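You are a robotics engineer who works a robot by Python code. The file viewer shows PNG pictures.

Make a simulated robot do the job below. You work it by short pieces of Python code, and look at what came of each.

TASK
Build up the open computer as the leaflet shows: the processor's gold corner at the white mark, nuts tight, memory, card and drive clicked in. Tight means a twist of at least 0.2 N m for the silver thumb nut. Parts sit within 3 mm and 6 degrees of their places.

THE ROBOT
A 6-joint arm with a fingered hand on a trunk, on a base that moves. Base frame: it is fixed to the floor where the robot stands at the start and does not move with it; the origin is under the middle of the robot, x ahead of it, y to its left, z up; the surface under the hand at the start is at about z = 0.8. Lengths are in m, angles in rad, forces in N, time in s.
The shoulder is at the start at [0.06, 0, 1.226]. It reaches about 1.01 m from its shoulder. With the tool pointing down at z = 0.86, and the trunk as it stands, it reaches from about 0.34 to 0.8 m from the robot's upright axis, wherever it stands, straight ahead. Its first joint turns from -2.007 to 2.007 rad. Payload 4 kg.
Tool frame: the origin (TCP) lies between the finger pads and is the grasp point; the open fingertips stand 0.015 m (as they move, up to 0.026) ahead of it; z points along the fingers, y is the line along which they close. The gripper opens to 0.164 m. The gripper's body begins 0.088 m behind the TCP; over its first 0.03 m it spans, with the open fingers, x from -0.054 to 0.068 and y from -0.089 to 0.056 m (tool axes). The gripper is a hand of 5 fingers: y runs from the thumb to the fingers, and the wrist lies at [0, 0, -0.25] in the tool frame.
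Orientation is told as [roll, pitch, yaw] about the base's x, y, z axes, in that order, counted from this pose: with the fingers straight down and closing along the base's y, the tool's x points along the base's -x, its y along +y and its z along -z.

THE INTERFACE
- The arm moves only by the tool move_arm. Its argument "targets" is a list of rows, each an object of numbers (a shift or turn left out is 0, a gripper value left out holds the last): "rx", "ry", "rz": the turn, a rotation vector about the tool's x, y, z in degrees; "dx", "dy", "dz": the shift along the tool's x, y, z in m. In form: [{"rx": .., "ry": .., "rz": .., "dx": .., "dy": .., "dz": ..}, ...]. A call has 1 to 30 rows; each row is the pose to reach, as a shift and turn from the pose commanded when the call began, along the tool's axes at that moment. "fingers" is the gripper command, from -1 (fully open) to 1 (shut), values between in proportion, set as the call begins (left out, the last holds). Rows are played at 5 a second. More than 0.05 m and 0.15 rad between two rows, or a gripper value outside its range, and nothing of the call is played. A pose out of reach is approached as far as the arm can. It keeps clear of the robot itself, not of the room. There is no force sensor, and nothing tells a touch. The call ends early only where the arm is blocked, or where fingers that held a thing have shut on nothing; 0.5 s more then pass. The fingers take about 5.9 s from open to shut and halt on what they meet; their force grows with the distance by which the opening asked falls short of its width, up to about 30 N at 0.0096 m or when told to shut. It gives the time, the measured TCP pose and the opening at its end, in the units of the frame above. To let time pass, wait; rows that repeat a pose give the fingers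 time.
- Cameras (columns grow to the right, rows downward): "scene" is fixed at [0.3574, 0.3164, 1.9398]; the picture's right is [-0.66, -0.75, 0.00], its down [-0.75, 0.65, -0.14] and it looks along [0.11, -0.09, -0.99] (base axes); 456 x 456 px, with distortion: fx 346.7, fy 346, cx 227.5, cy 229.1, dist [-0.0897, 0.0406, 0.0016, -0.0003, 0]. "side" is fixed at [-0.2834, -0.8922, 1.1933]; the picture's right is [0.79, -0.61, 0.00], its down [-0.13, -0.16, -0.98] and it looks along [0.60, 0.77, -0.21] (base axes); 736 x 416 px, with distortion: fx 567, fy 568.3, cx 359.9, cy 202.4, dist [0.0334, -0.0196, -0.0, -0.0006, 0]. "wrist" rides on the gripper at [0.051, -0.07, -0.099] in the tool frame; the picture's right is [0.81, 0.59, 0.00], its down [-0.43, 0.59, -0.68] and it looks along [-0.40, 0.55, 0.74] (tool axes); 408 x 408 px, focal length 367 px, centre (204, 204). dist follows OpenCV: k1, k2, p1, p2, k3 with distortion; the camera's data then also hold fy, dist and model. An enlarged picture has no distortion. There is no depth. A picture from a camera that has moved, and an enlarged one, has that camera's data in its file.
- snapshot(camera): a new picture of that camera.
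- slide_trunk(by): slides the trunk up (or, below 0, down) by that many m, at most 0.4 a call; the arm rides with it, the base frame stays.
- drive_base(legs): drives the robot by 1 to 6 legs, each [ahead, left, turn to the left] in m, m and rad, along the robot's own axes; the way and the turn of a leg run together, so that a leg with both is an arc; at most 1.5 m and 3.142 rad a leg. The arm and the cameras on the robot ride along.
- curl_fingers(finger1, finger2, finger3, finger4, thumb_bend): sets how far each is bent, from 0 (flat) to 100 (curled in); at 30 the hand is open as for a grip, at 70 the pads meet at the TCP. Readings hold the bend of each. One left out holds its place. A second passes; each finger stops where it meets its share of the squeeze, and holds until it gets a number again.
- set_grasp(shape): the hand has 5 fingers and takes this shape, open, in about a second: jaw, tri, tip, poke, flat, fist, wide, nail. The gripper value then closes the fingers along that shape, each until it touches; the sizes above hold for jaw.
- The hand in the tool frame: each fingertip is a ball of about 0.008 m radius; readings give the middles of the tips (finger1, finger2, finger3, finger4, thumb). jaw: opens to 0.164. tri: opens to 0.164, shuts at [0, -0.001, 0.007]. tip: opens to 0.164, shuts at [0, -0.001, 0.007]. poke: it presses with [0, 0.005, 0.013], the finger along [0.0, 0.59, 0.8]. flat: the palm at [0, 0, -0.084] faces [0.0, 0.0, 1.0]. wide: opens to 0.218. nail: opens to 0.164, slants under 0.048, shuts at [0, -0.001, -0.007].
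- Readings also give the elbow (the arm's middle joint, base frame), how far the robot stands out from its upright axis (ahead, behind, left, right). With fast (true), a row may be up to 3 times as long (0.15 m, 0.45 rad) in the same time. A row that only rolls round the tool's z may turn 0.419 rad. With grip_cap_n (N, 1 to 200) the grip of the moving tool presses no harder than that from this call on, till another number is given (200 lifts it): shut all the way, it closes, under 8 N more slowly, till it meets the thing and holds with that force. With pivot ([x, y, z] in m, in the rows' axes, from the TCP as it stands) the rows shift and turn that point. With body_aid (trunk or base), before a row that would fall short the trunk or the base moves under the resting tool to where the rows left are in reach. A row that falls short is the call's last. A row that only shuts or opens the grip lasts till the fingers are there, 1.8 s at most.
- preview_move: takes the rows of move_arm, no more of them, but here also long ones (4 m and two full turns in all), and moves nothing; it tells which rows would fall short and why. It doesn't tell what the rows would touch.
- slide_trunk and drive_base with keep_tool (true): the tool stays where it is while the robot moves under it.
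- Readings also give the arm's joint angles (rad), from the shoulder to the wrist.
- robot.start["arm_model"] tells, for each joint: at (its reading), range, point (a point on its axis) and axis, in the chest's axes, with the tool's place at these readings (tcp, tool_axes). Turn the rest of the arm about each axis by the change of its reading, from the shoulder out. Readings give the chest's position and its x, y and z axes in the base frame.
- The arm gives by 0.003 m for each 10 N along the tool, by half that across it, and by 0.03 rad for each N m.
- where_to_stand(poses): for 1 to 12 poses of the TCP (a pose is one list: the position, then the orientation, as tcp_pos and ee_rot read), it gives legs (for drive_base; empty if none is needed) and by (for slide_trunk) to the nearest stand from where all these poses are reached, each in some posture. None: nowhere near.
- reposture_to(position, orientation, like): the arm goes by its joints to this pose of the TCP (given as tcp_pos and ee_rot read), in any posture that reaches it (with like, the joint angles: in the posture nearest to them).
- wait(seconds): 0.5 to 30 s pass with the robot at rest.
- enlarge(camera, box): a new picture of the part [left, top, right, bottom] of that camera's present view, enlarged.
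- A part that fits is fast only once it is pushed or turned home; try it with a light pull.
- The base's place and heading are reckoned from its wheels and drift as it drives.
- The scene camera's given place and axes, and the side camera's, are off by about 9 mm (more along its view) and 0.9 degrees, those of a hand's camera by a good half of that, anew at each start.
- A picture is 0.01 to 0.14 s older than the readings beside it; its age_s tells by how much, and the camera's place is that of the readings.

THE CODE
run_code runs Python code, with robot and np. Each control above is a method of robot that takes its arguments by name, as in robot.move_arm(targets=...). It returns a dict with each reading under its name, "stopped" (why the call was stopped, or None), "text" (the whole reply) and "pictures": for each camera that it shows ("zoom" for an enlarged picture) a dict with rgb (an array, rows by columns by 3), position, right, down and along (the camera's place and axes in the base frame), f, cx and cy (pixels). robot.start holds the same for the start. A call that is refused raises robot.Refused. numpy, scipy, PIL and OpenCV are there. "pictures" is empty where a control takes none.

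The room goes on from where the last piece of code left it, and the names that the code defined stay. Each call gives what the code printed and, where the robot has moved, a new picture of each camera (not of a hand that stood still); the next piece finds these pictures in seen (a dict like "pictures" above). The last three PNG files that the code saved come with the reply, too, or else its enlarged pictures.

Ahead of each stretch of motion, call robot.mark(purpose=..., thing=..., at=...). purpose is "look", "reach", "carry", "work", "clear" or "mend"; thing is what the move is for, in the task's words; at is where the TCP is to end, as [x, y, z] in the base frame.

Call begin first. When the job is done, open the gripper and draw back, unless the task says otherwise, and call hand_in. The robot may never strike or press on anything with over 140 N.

Request:
begin()

```text
The code runs in /workdir/runs/start0.
clock: 0.0
tcp_pos: [0.5183, 0.0076, 1.1092]
ee_rot: [-0.002, 0.002, 0.0]
grip_width: 0.164
shape: jaw
bend: [30.0, 30.0, 30.0, 30.0, 30.0]
fingertips: [[0.0842, -0.0277, 0.0071], [0.0532, 0.0734, 0.0073], [-0.0533, 0.0731, 0.0066], [-0.0844, -0.0281, 0.0058], [-0.0003, -0.0899, 0.007]]
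joint angles: [-0.014, 0.197, 0.0, 1.997, 0.0, 0.948, -1.557]
elbow: [0.1667, 0.0024, 1.5645]
trunk travel left (down, up): [-0.754, 0.236]
robot x, y, heading: [0.0025, 0.0001, 0.001]
stands out: [0.616, 0.308, 0.308, 0.308]
chest position: [0.0014, 0.0002, 1.2257]
chest axes: [[1.0, 0.0, -0.0011], [0.0, 1.0, -0.0009], [0.0011, 0.0009, 1.0]]
at 0 s; pictures: scene, wrist, side
```

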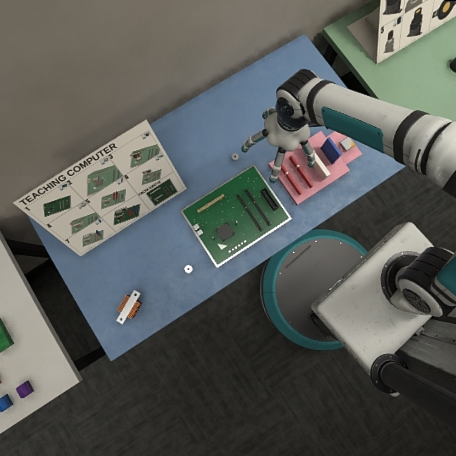

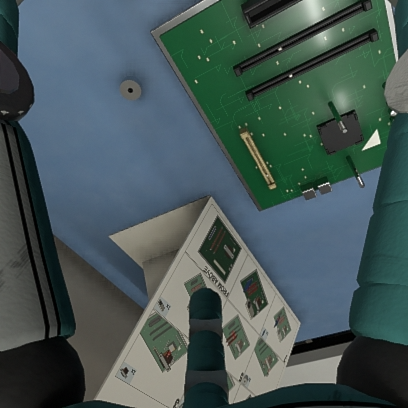

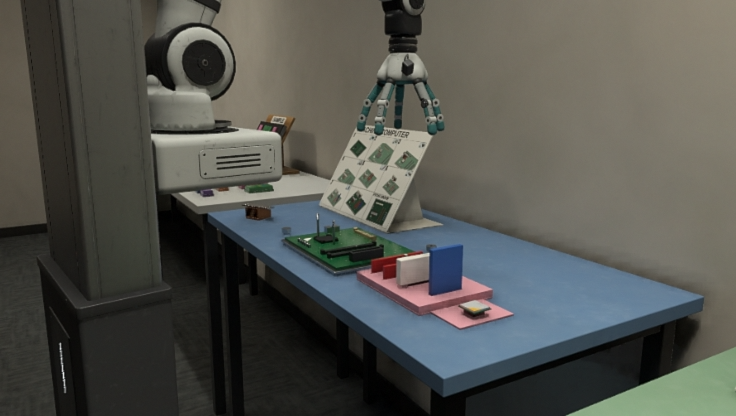

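```python
import numpy as np, cv2
from PIL import Image
print(robot.start.keys())
print(robot.start['text'])
print(robot.start['arm_model'])
def zoom(cam, box, name=None):
    r = robot.enlarge(camera=cam, box=list(box))
    p = r['pictures']['zoom']
    if name: Image.fromarray(p['rgb']).save(name)
    return p
p=zoom('scene',[10,110,190,260],'a.png'); print(p['rgb'].shape, {k:v for k,v in p.items() if k!='rgb'})
p=zoom('side',[310,115,440,240],'b.png'); print(p['rgb'].shape, {k:v for k,v in p.items() if k!='rgb'})
p=zoom('scene',[170,110,370,280],'c.png')
```

```text
dict_keys(['stopped', 'text', 'clock', 'tcp_pos', 'ee_rot', 'grip_width', 'shape', 'bend', 'fingertips', 'joint angles', 'elbow', 'trunk travel left (down, up)', 'robot x, y, heading', 'stands out', 'chest position', 'chest axes', 'pictures', 'arm_model'])
clock: 0.0
tcp_pos: [0.5183, 0.0076, 1.1092]
ee_rot: [-0.002, 0.002, 0.0]
grip_width: 0.164
shape: jaw
bend: [30.0, 30.0, 30.0, 30.0, 30.0]
fingertips: [[0.0842, -0.0277, 0.0071], [0.0532, 0.0734, 0.0073], [-0.0533, 0.0731, 0.0066], [-0.0844, -0.0281, 0.0058], [-0.0003, -0.0899, 0.007]]
joint angles: [-0.014, 0.197, 0.0, 1.997, 0.0, 0.948, -1.557]
elbow: [0.1667, 0.0024, 1.5645]
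trunk travel left (down, up): [-0.754, 0.236]
robot x, y, heading: [0.0025, 0.0001, 0.001]
stands out: [0.616, 0.308, 0.308, 0.308]
chest position: [0.0014, 0.0002, 1.2257]
chest axes: [[1.0, 0.0, -0.0011], [0.0, 1.0, -0.0009], [0.0011, 0.0009, 1.0]]
{'at': [-0.01344, 0.19635, 0.0, 1.99753, -0.00017, 0.94771, -1.55736], 'range': [[-1.95477, 1.95477], [-0.31416, 2.70526], [0.0, 0.0], [0.03491, 2.56563], [-2.86234, 2.86234], [-1.41372, 1.41372], [-3.00197, 3.00197]], 'point': [[0.0587, -0.001, -0.0996], [0.0586, -0.0011, 0.0004], [0.0792, -0.0009, 0.1042], [0.1653, 0.0001, 0.3389], [0.2931, 0.0018, 0.2952], [0.5165, 0.0049, 0.135], [0.5165, 0.005, 0.065]], 'axis': [[0.0011, 0.0009, -1.0], [-0.0134, 0.9999, 0.0009], [0.0, 0.0, 0.0], [-0.0134, 0.9999, 0.0009], [0.8127, 0.0114, -0.5826], [-0.0134, 0.9999, 0.0008], [0.001, 0.0008, -1.0]], 'slides': [False, False, False, False, False, False, False], 'tcp': [0.5167, 0.0051, -0.115], 'tool_axes': [[-1.0, -0.0001, -0.001], [-0.0001, 1.0, 0.0008], [0.001, 0.0008, -1.0]]}
(456, 456, 3) {'position': array([0.3574, 0.3164, 1.9398]), 'right': array([-0.658, -0.753,  0.   ]), 'down': array([-0.7454,  0.6514, -0.1418]), 'along': array([ 0.1068, -0.0933, -0.9899]), 'f': 838.9, 'cx': 546.8, 'cy': 340.1, 'age_s': 0.042}
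(416, 736, 3) {'position': array([-0.2834, -0.8922,  1.1933]), 'right': array([ 0.7895, -0.6138,  0.    ]), 'down': array([-0.1271, -0.1635, -0.9783]), 'along': array([ 0.6005,  0.7724, -0.2071]), 'f': 1892.3, 'cx': 317.5, 'cy': 290.9, 'age_s': 0.039}
at 0 s; pictures: a.png, b.png, c.png
```

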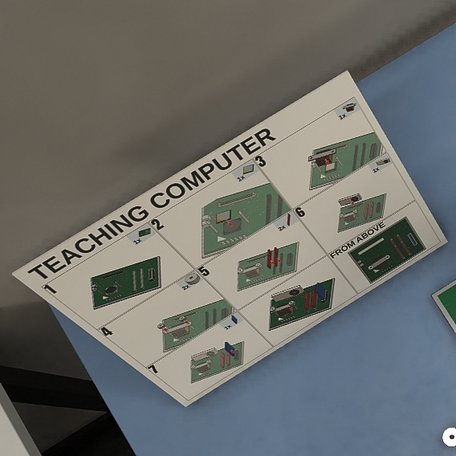

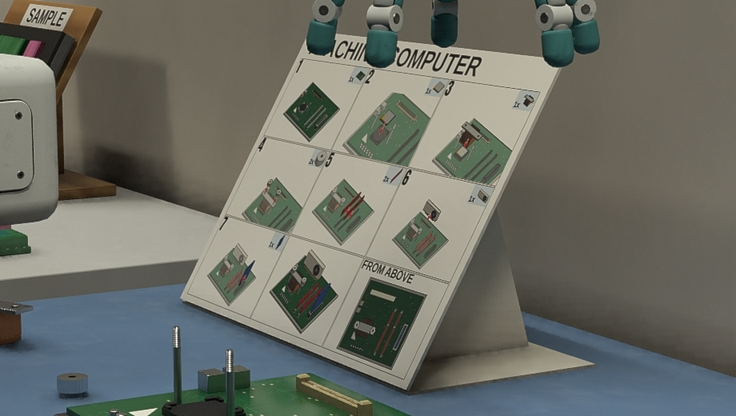

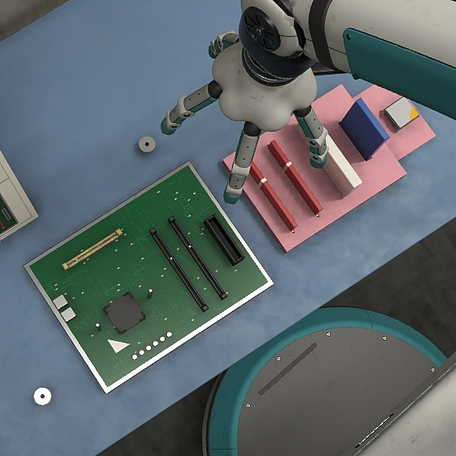

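```python
def up(img,k=2): return cv2.resize(img,None,fx=k,fy=k,interpolation=cv2.INTER_CUBIC)
def save(img,name): Image.fromarray(img).save(name)
p=zoom('side',[325,125,448,195]); save(up(p['rgb'][:, :640]),'a.png')
p=zoom('side',[305,162,428,232]); save(up(p['rgb'][:, 40:680]),'b.png')
p=zoom('wrist',[100,200,308,408]); save(up(p['rgb'][::-1,::-1].copy(),3),'c.png')
```

```text
at 0 s; pictures: a.png, b.png, c.png
```

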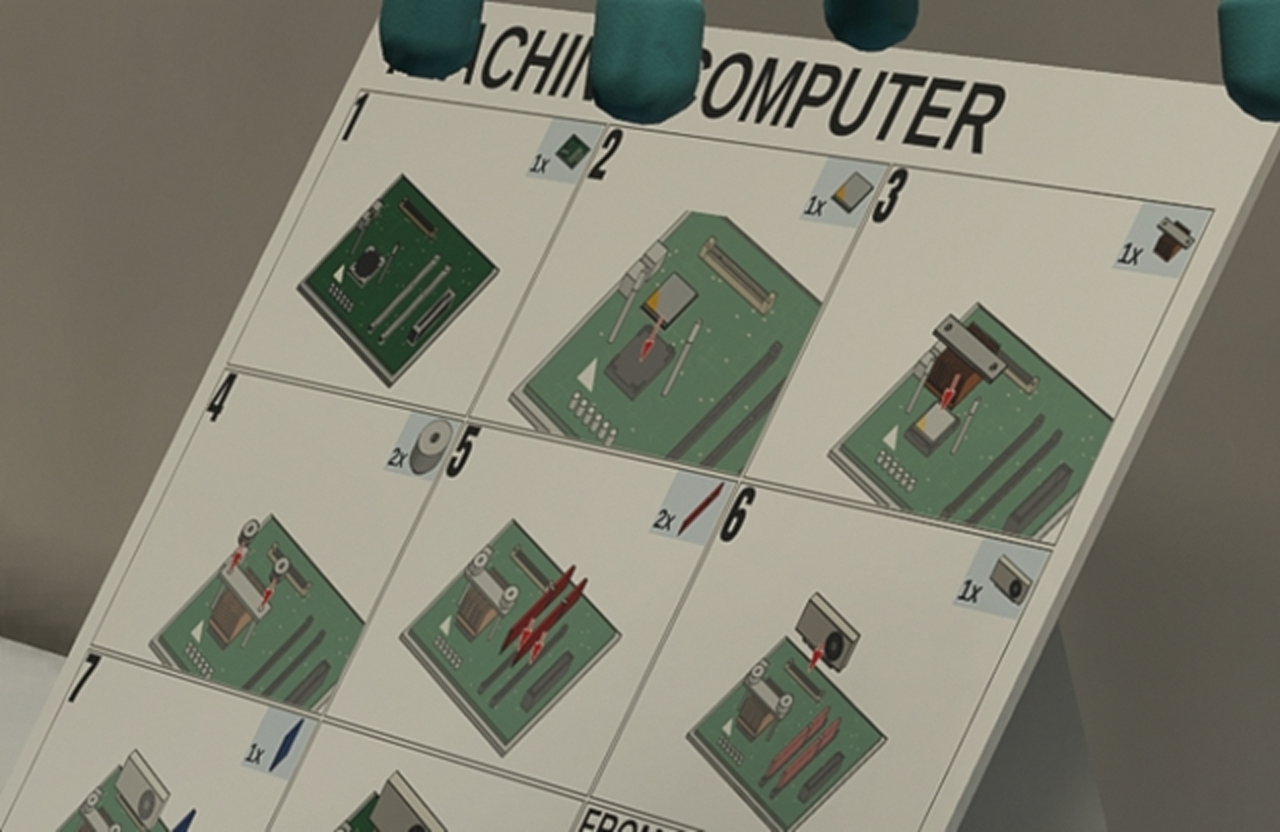

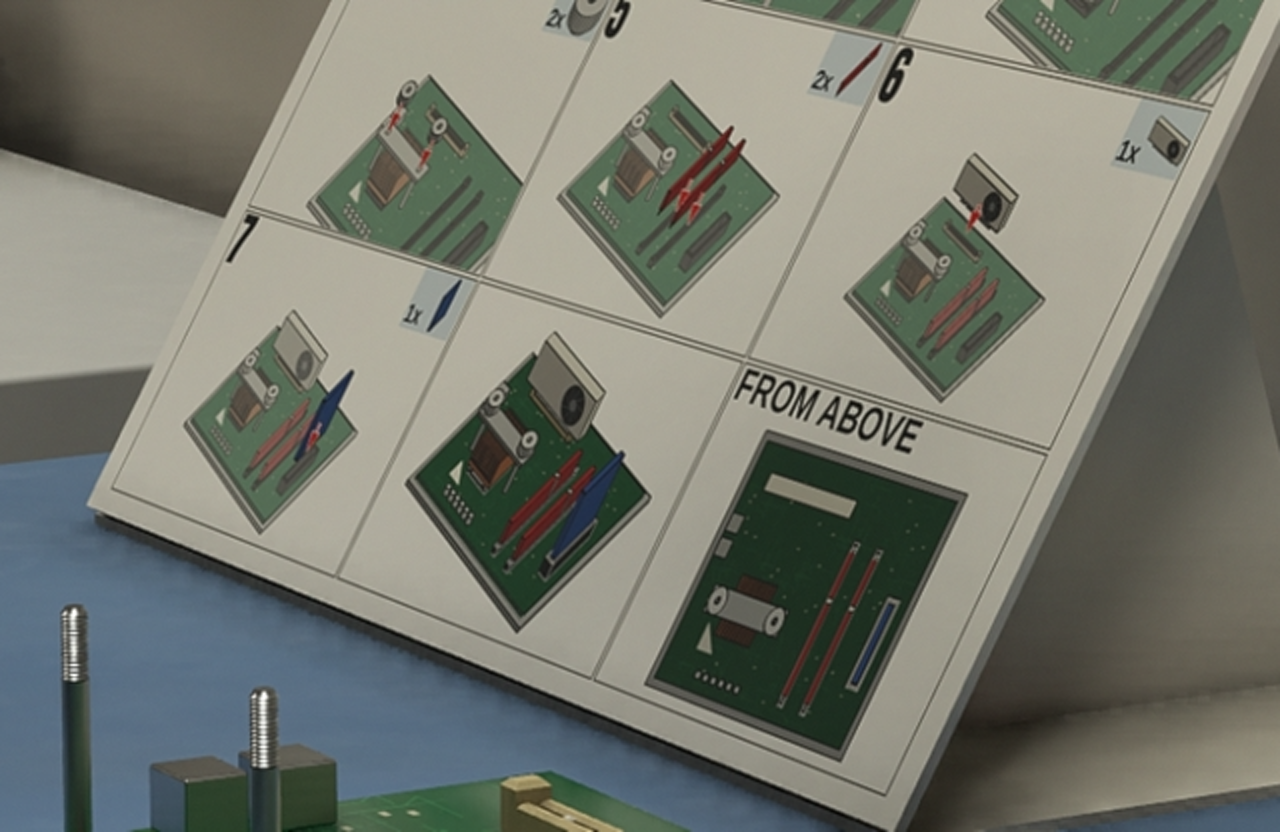

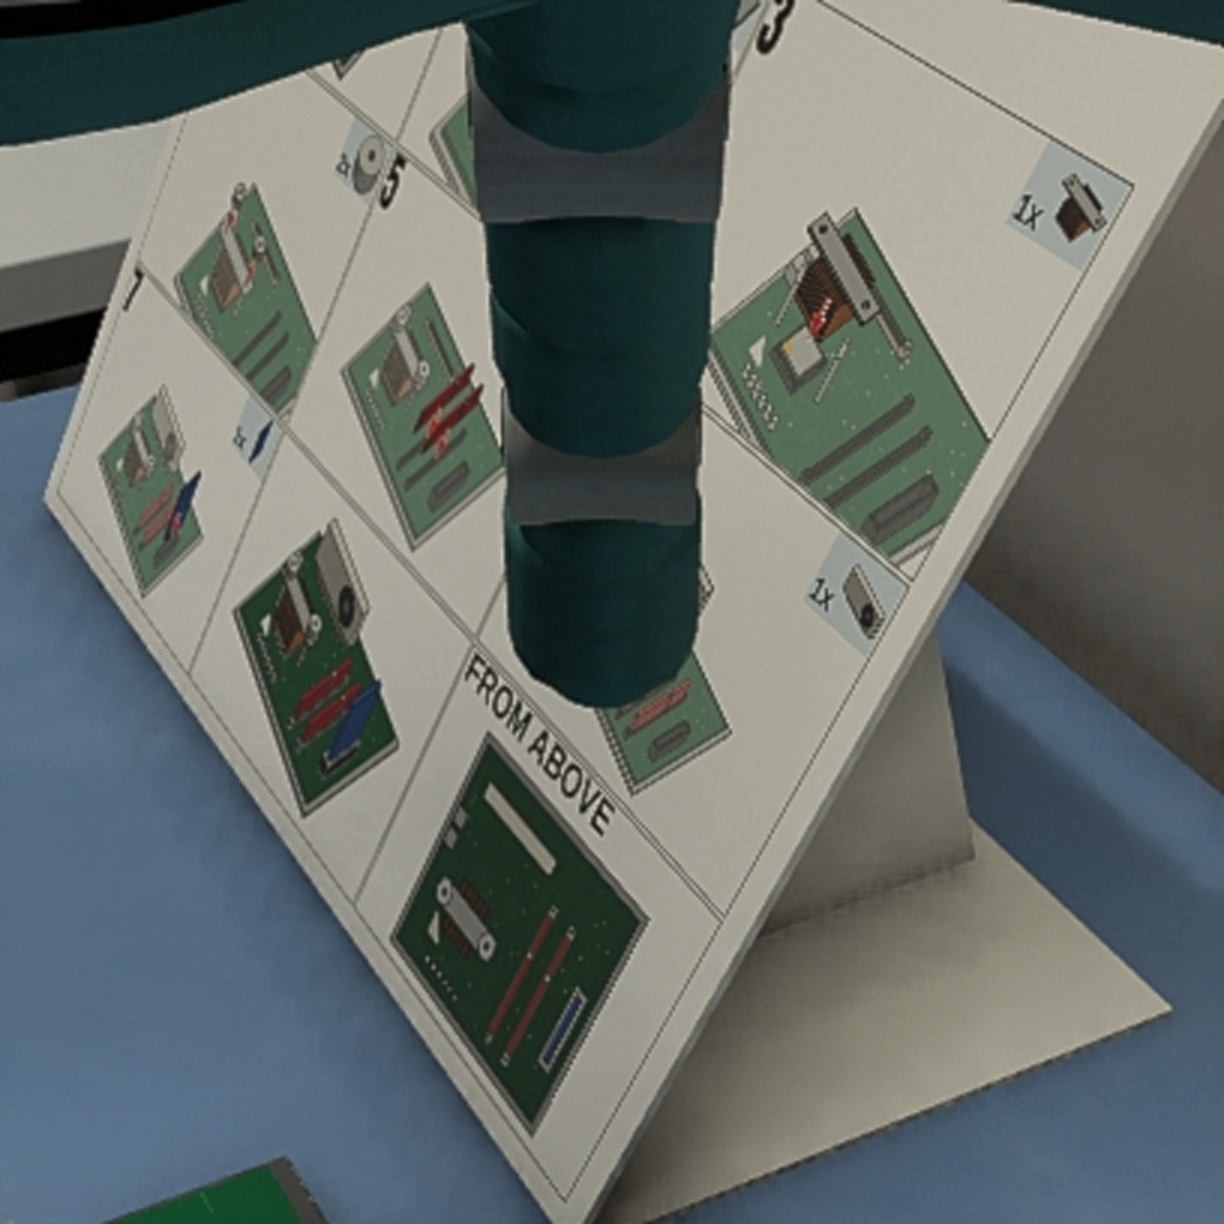

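```python
Z={}
Z['side_board']=p=zoom('side',[278,205,401,275]); save(up(p['rgb']),'a.png')
Z['side_parts']=p=zoom('side',[358,238,481,308]); save(up(p['rgb']),'b.png')
Z['side_cpu']=p=zoom('side',[410,270,533,340]); a=p['rgb']
Z['side_cool']=p=zoom('side',[225,180,348,250]); b=p['rgb']
save(up(np.hstack([a[:,200:600],b[:,50:450]])),'c.png')
```

```text
at 0 s; pictures: a.png, b.png, c.png
```

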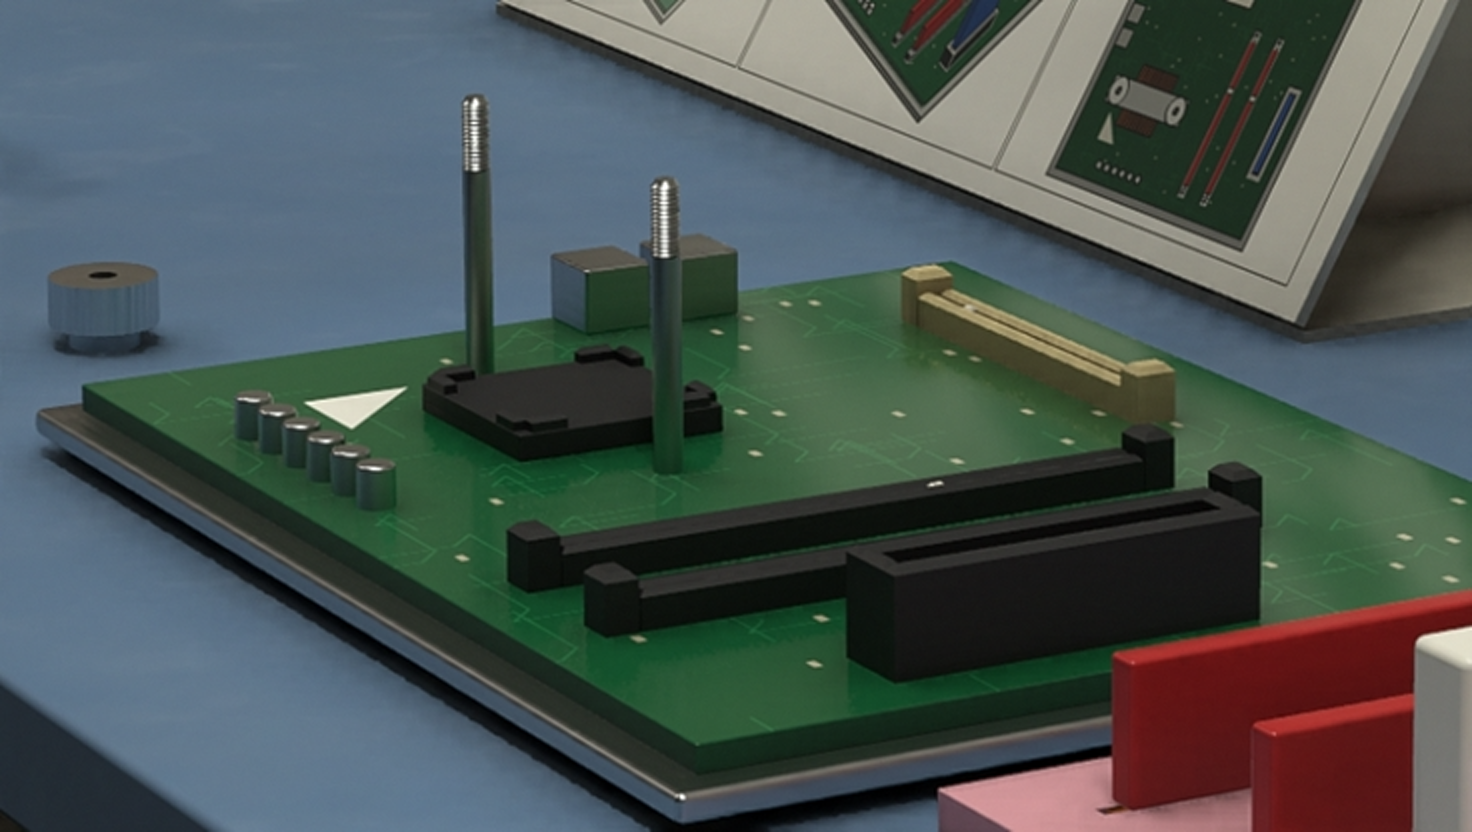

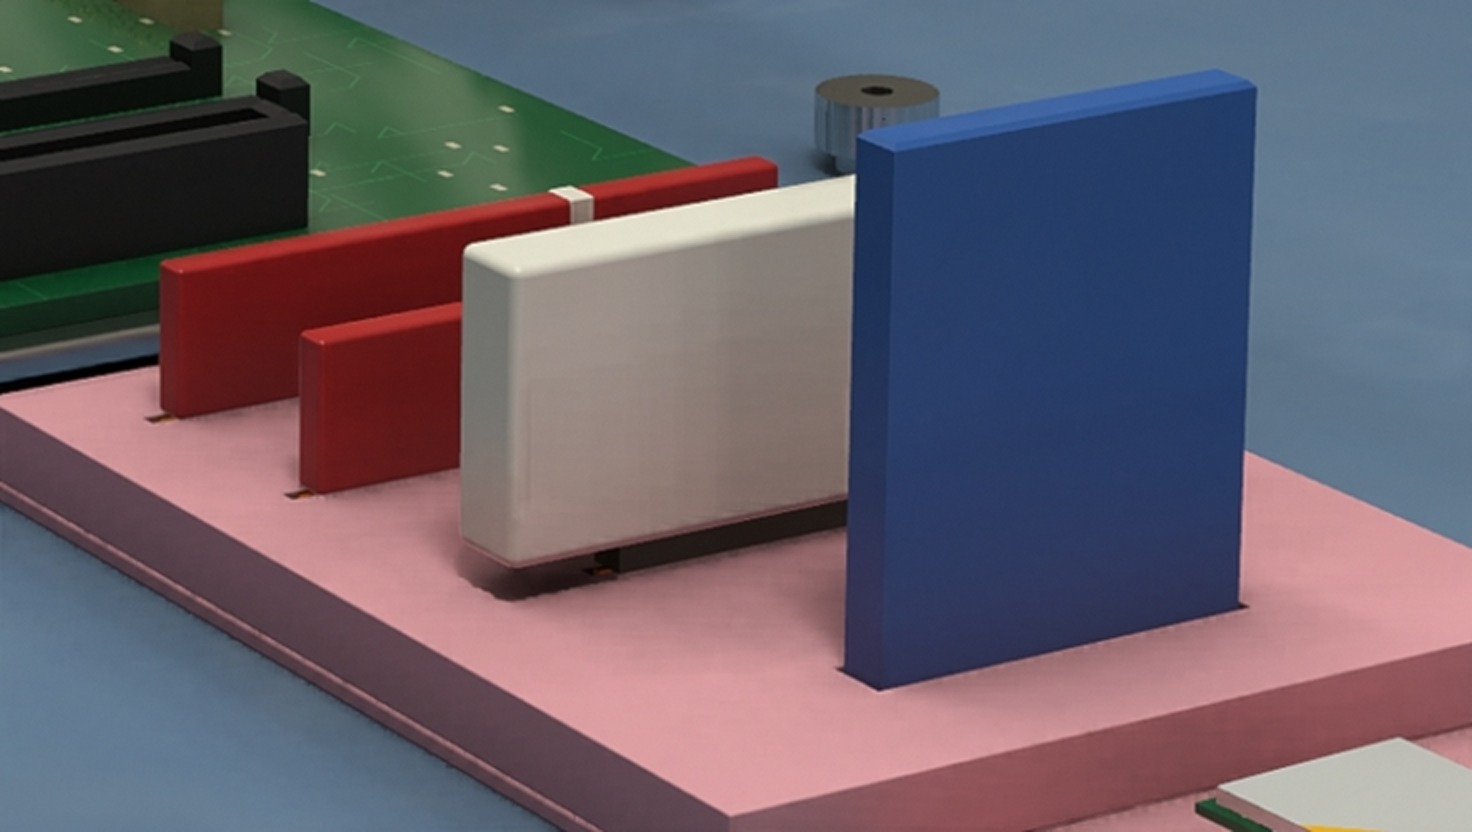

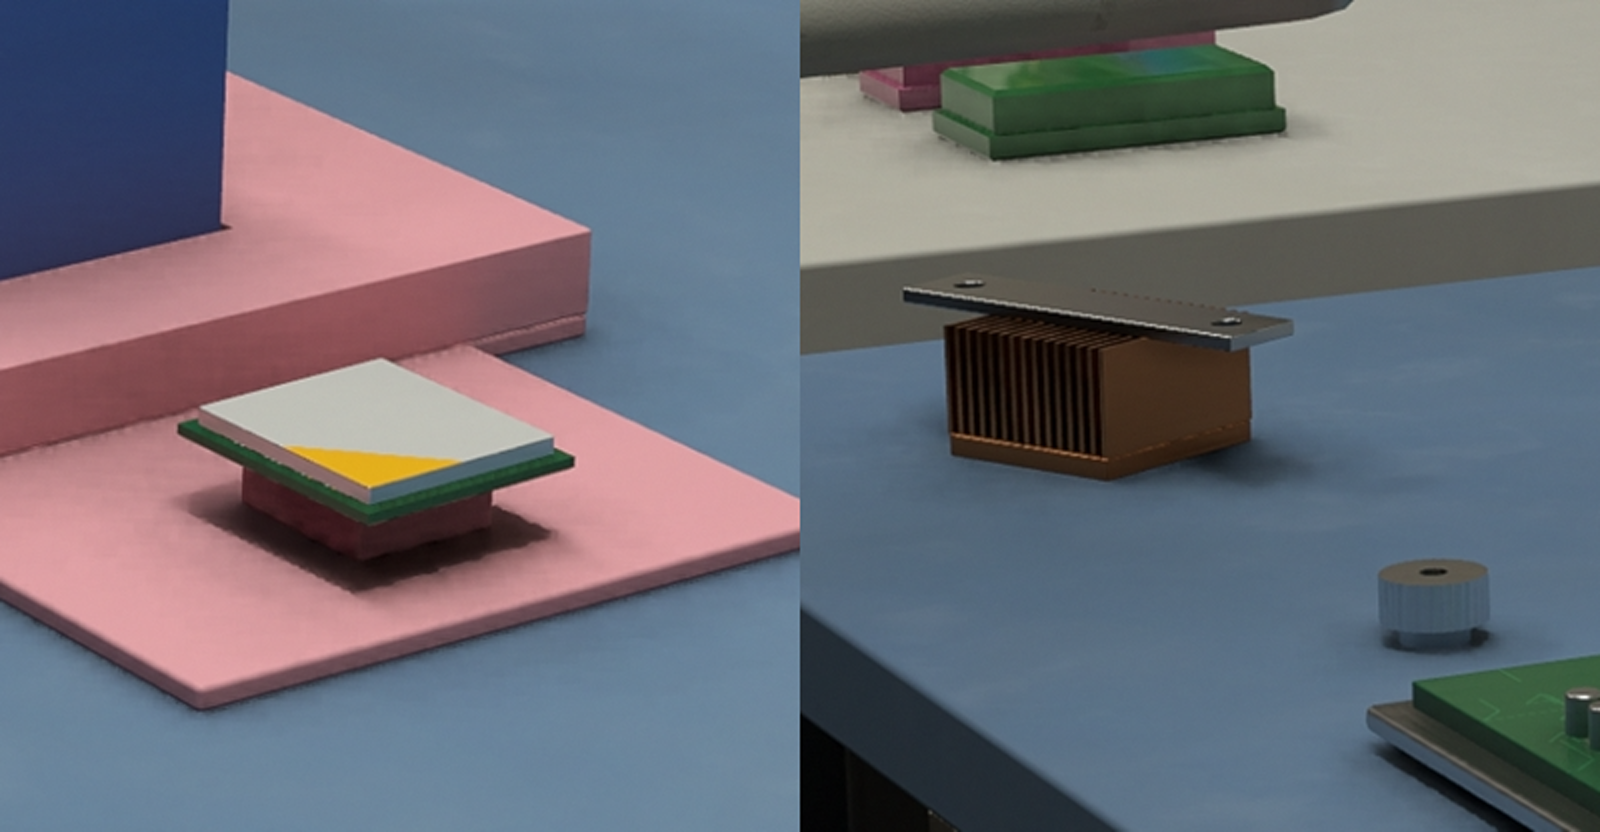

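```python
Z['sc_b1']=p=zoom('scene',[182,192,258,268]); a=p['rgb']
Z['sc_b2']=p=zoom('scene',[218,162,294,238]); b=p['rgb']
save(up(np.hstack([a,b])),'a.png')
Z['sc_p1']=p=zoom('scene',[264,132,340,208]); a=p['rgb']
Z['sc_p2']=p=zoom('scene',[295,110,371,186]); b=p['rgb']
save(up(np.hstack([a,b])),'b.png')
Z['sc_cool']=p=zoom('scene',[92,268,168,344]); a=p['rgb']
Z['sc_nut1']=p=zoom('scene',[150,230,226,306]); b=p['rgb']
save(up(np.hstack([a,b])),'c.png')
```

```text
at 0 s; pictures: a.png, b.png, c.png
```

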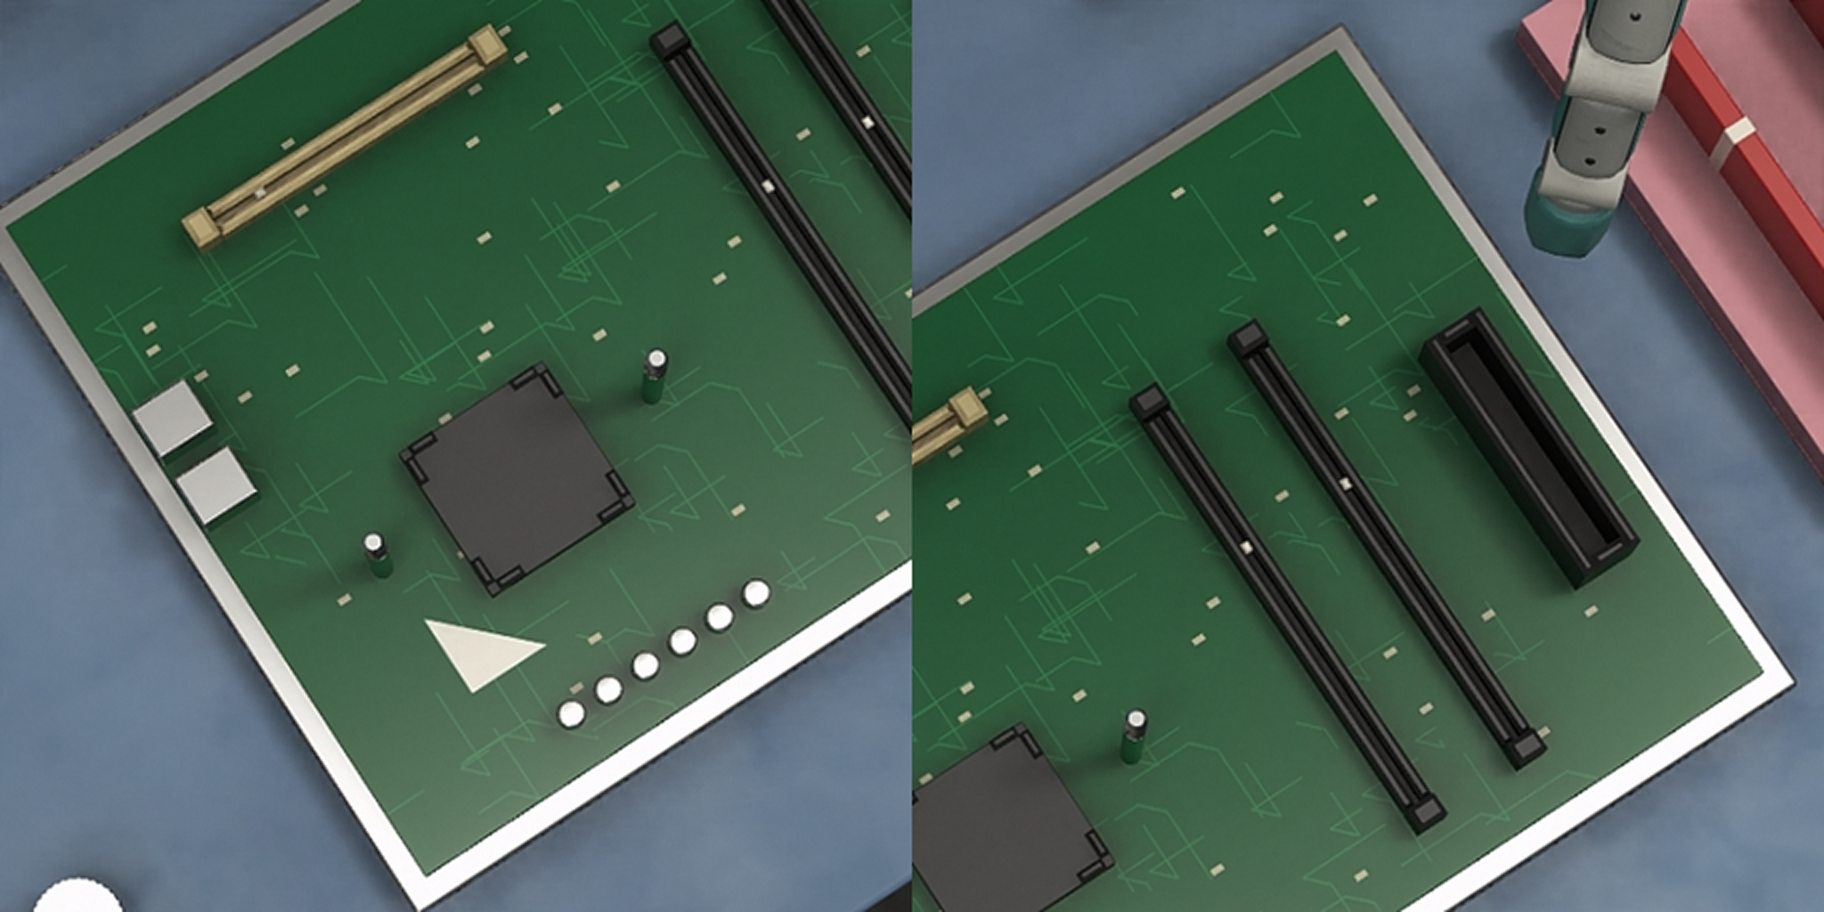

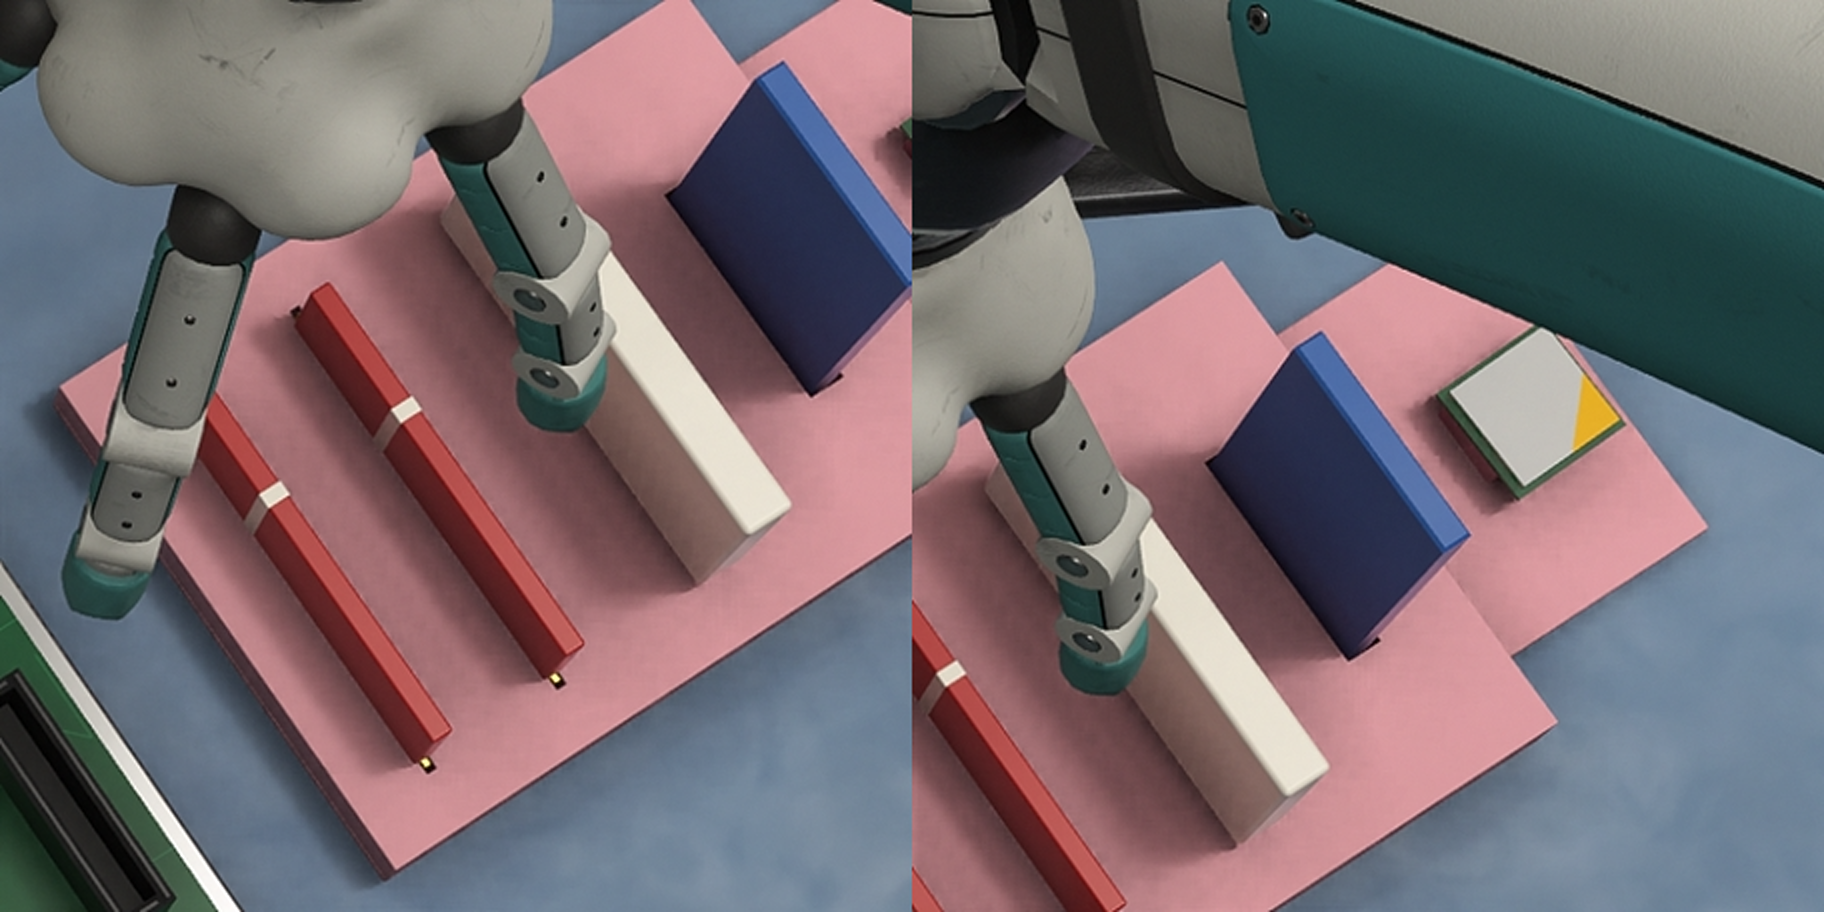

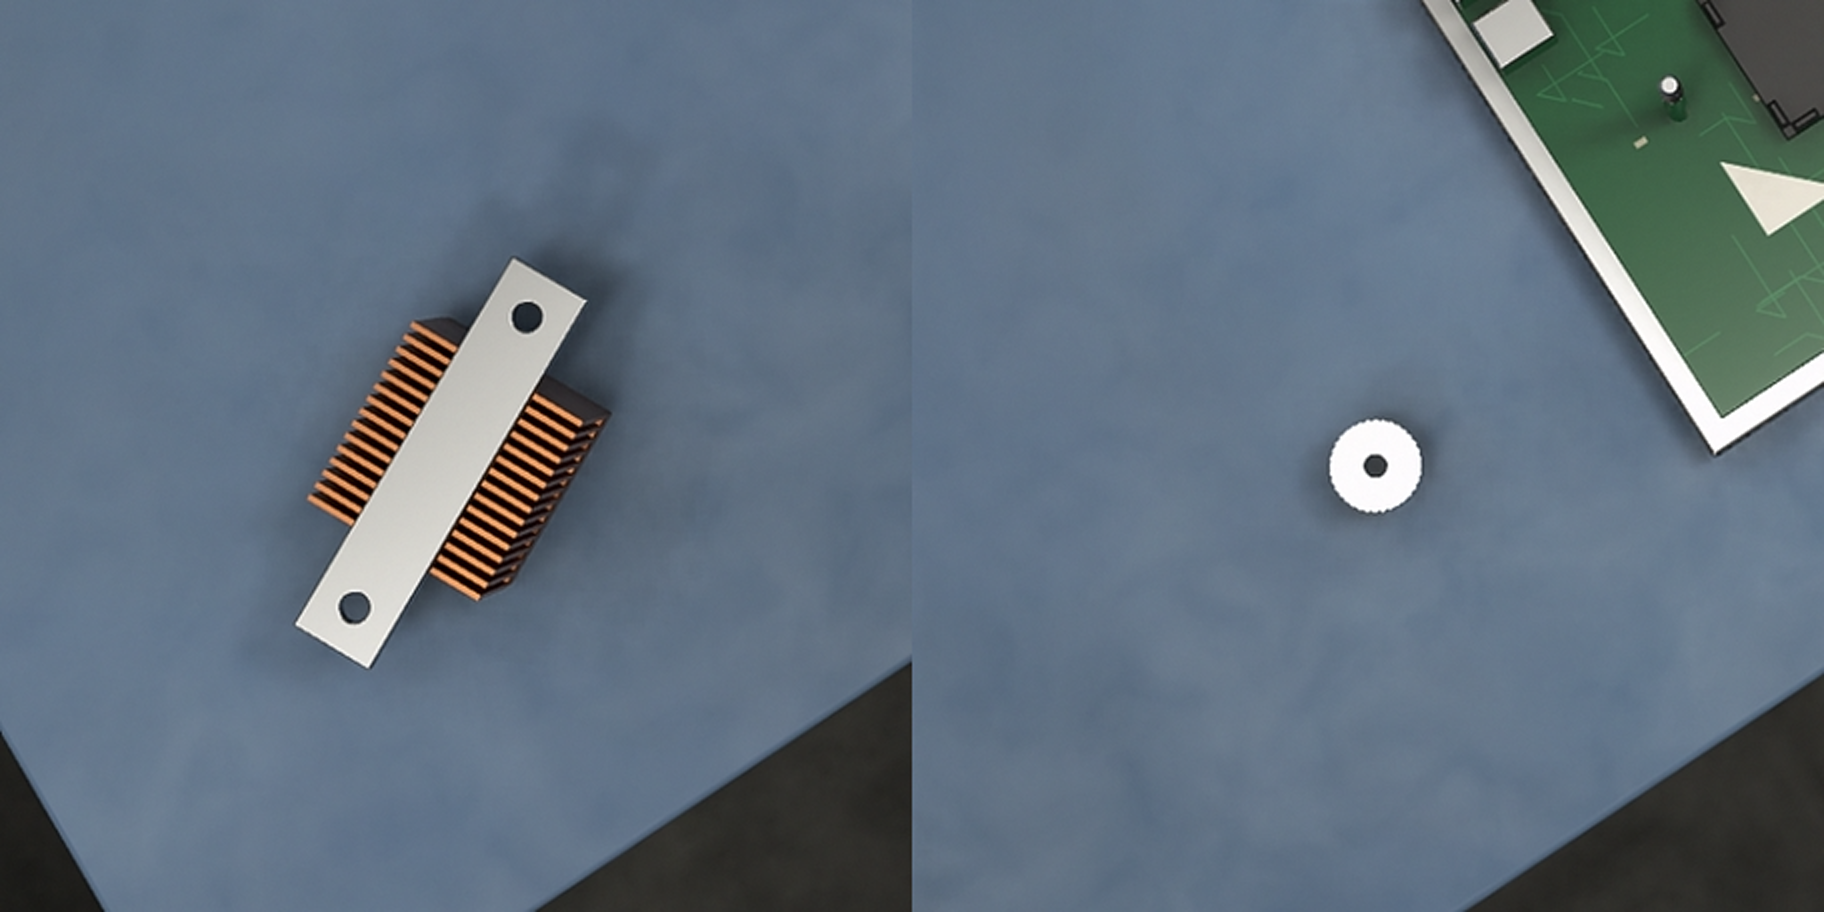

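```python
Z['w_sock']=p=zoom('wrist',[295,95,400,200]); save(up(p['rgb'],3),'a.png')
Z['w_mem']=p=zoom('wrist',[225,0,385,160]); save(up(p['rgb'],3),'b.png')
Z['w_card']=p=zoom('wrist',[224,126,292,194]); a=p['rgb']
Z['w_nut']=p=zoom('wrist',[96,56,164,124]); b=p['rgb']
save(up(np.hstack([a,b])),'c.png')
```

```text
at 0 s; pictures: a.png, b.png, c.png
```

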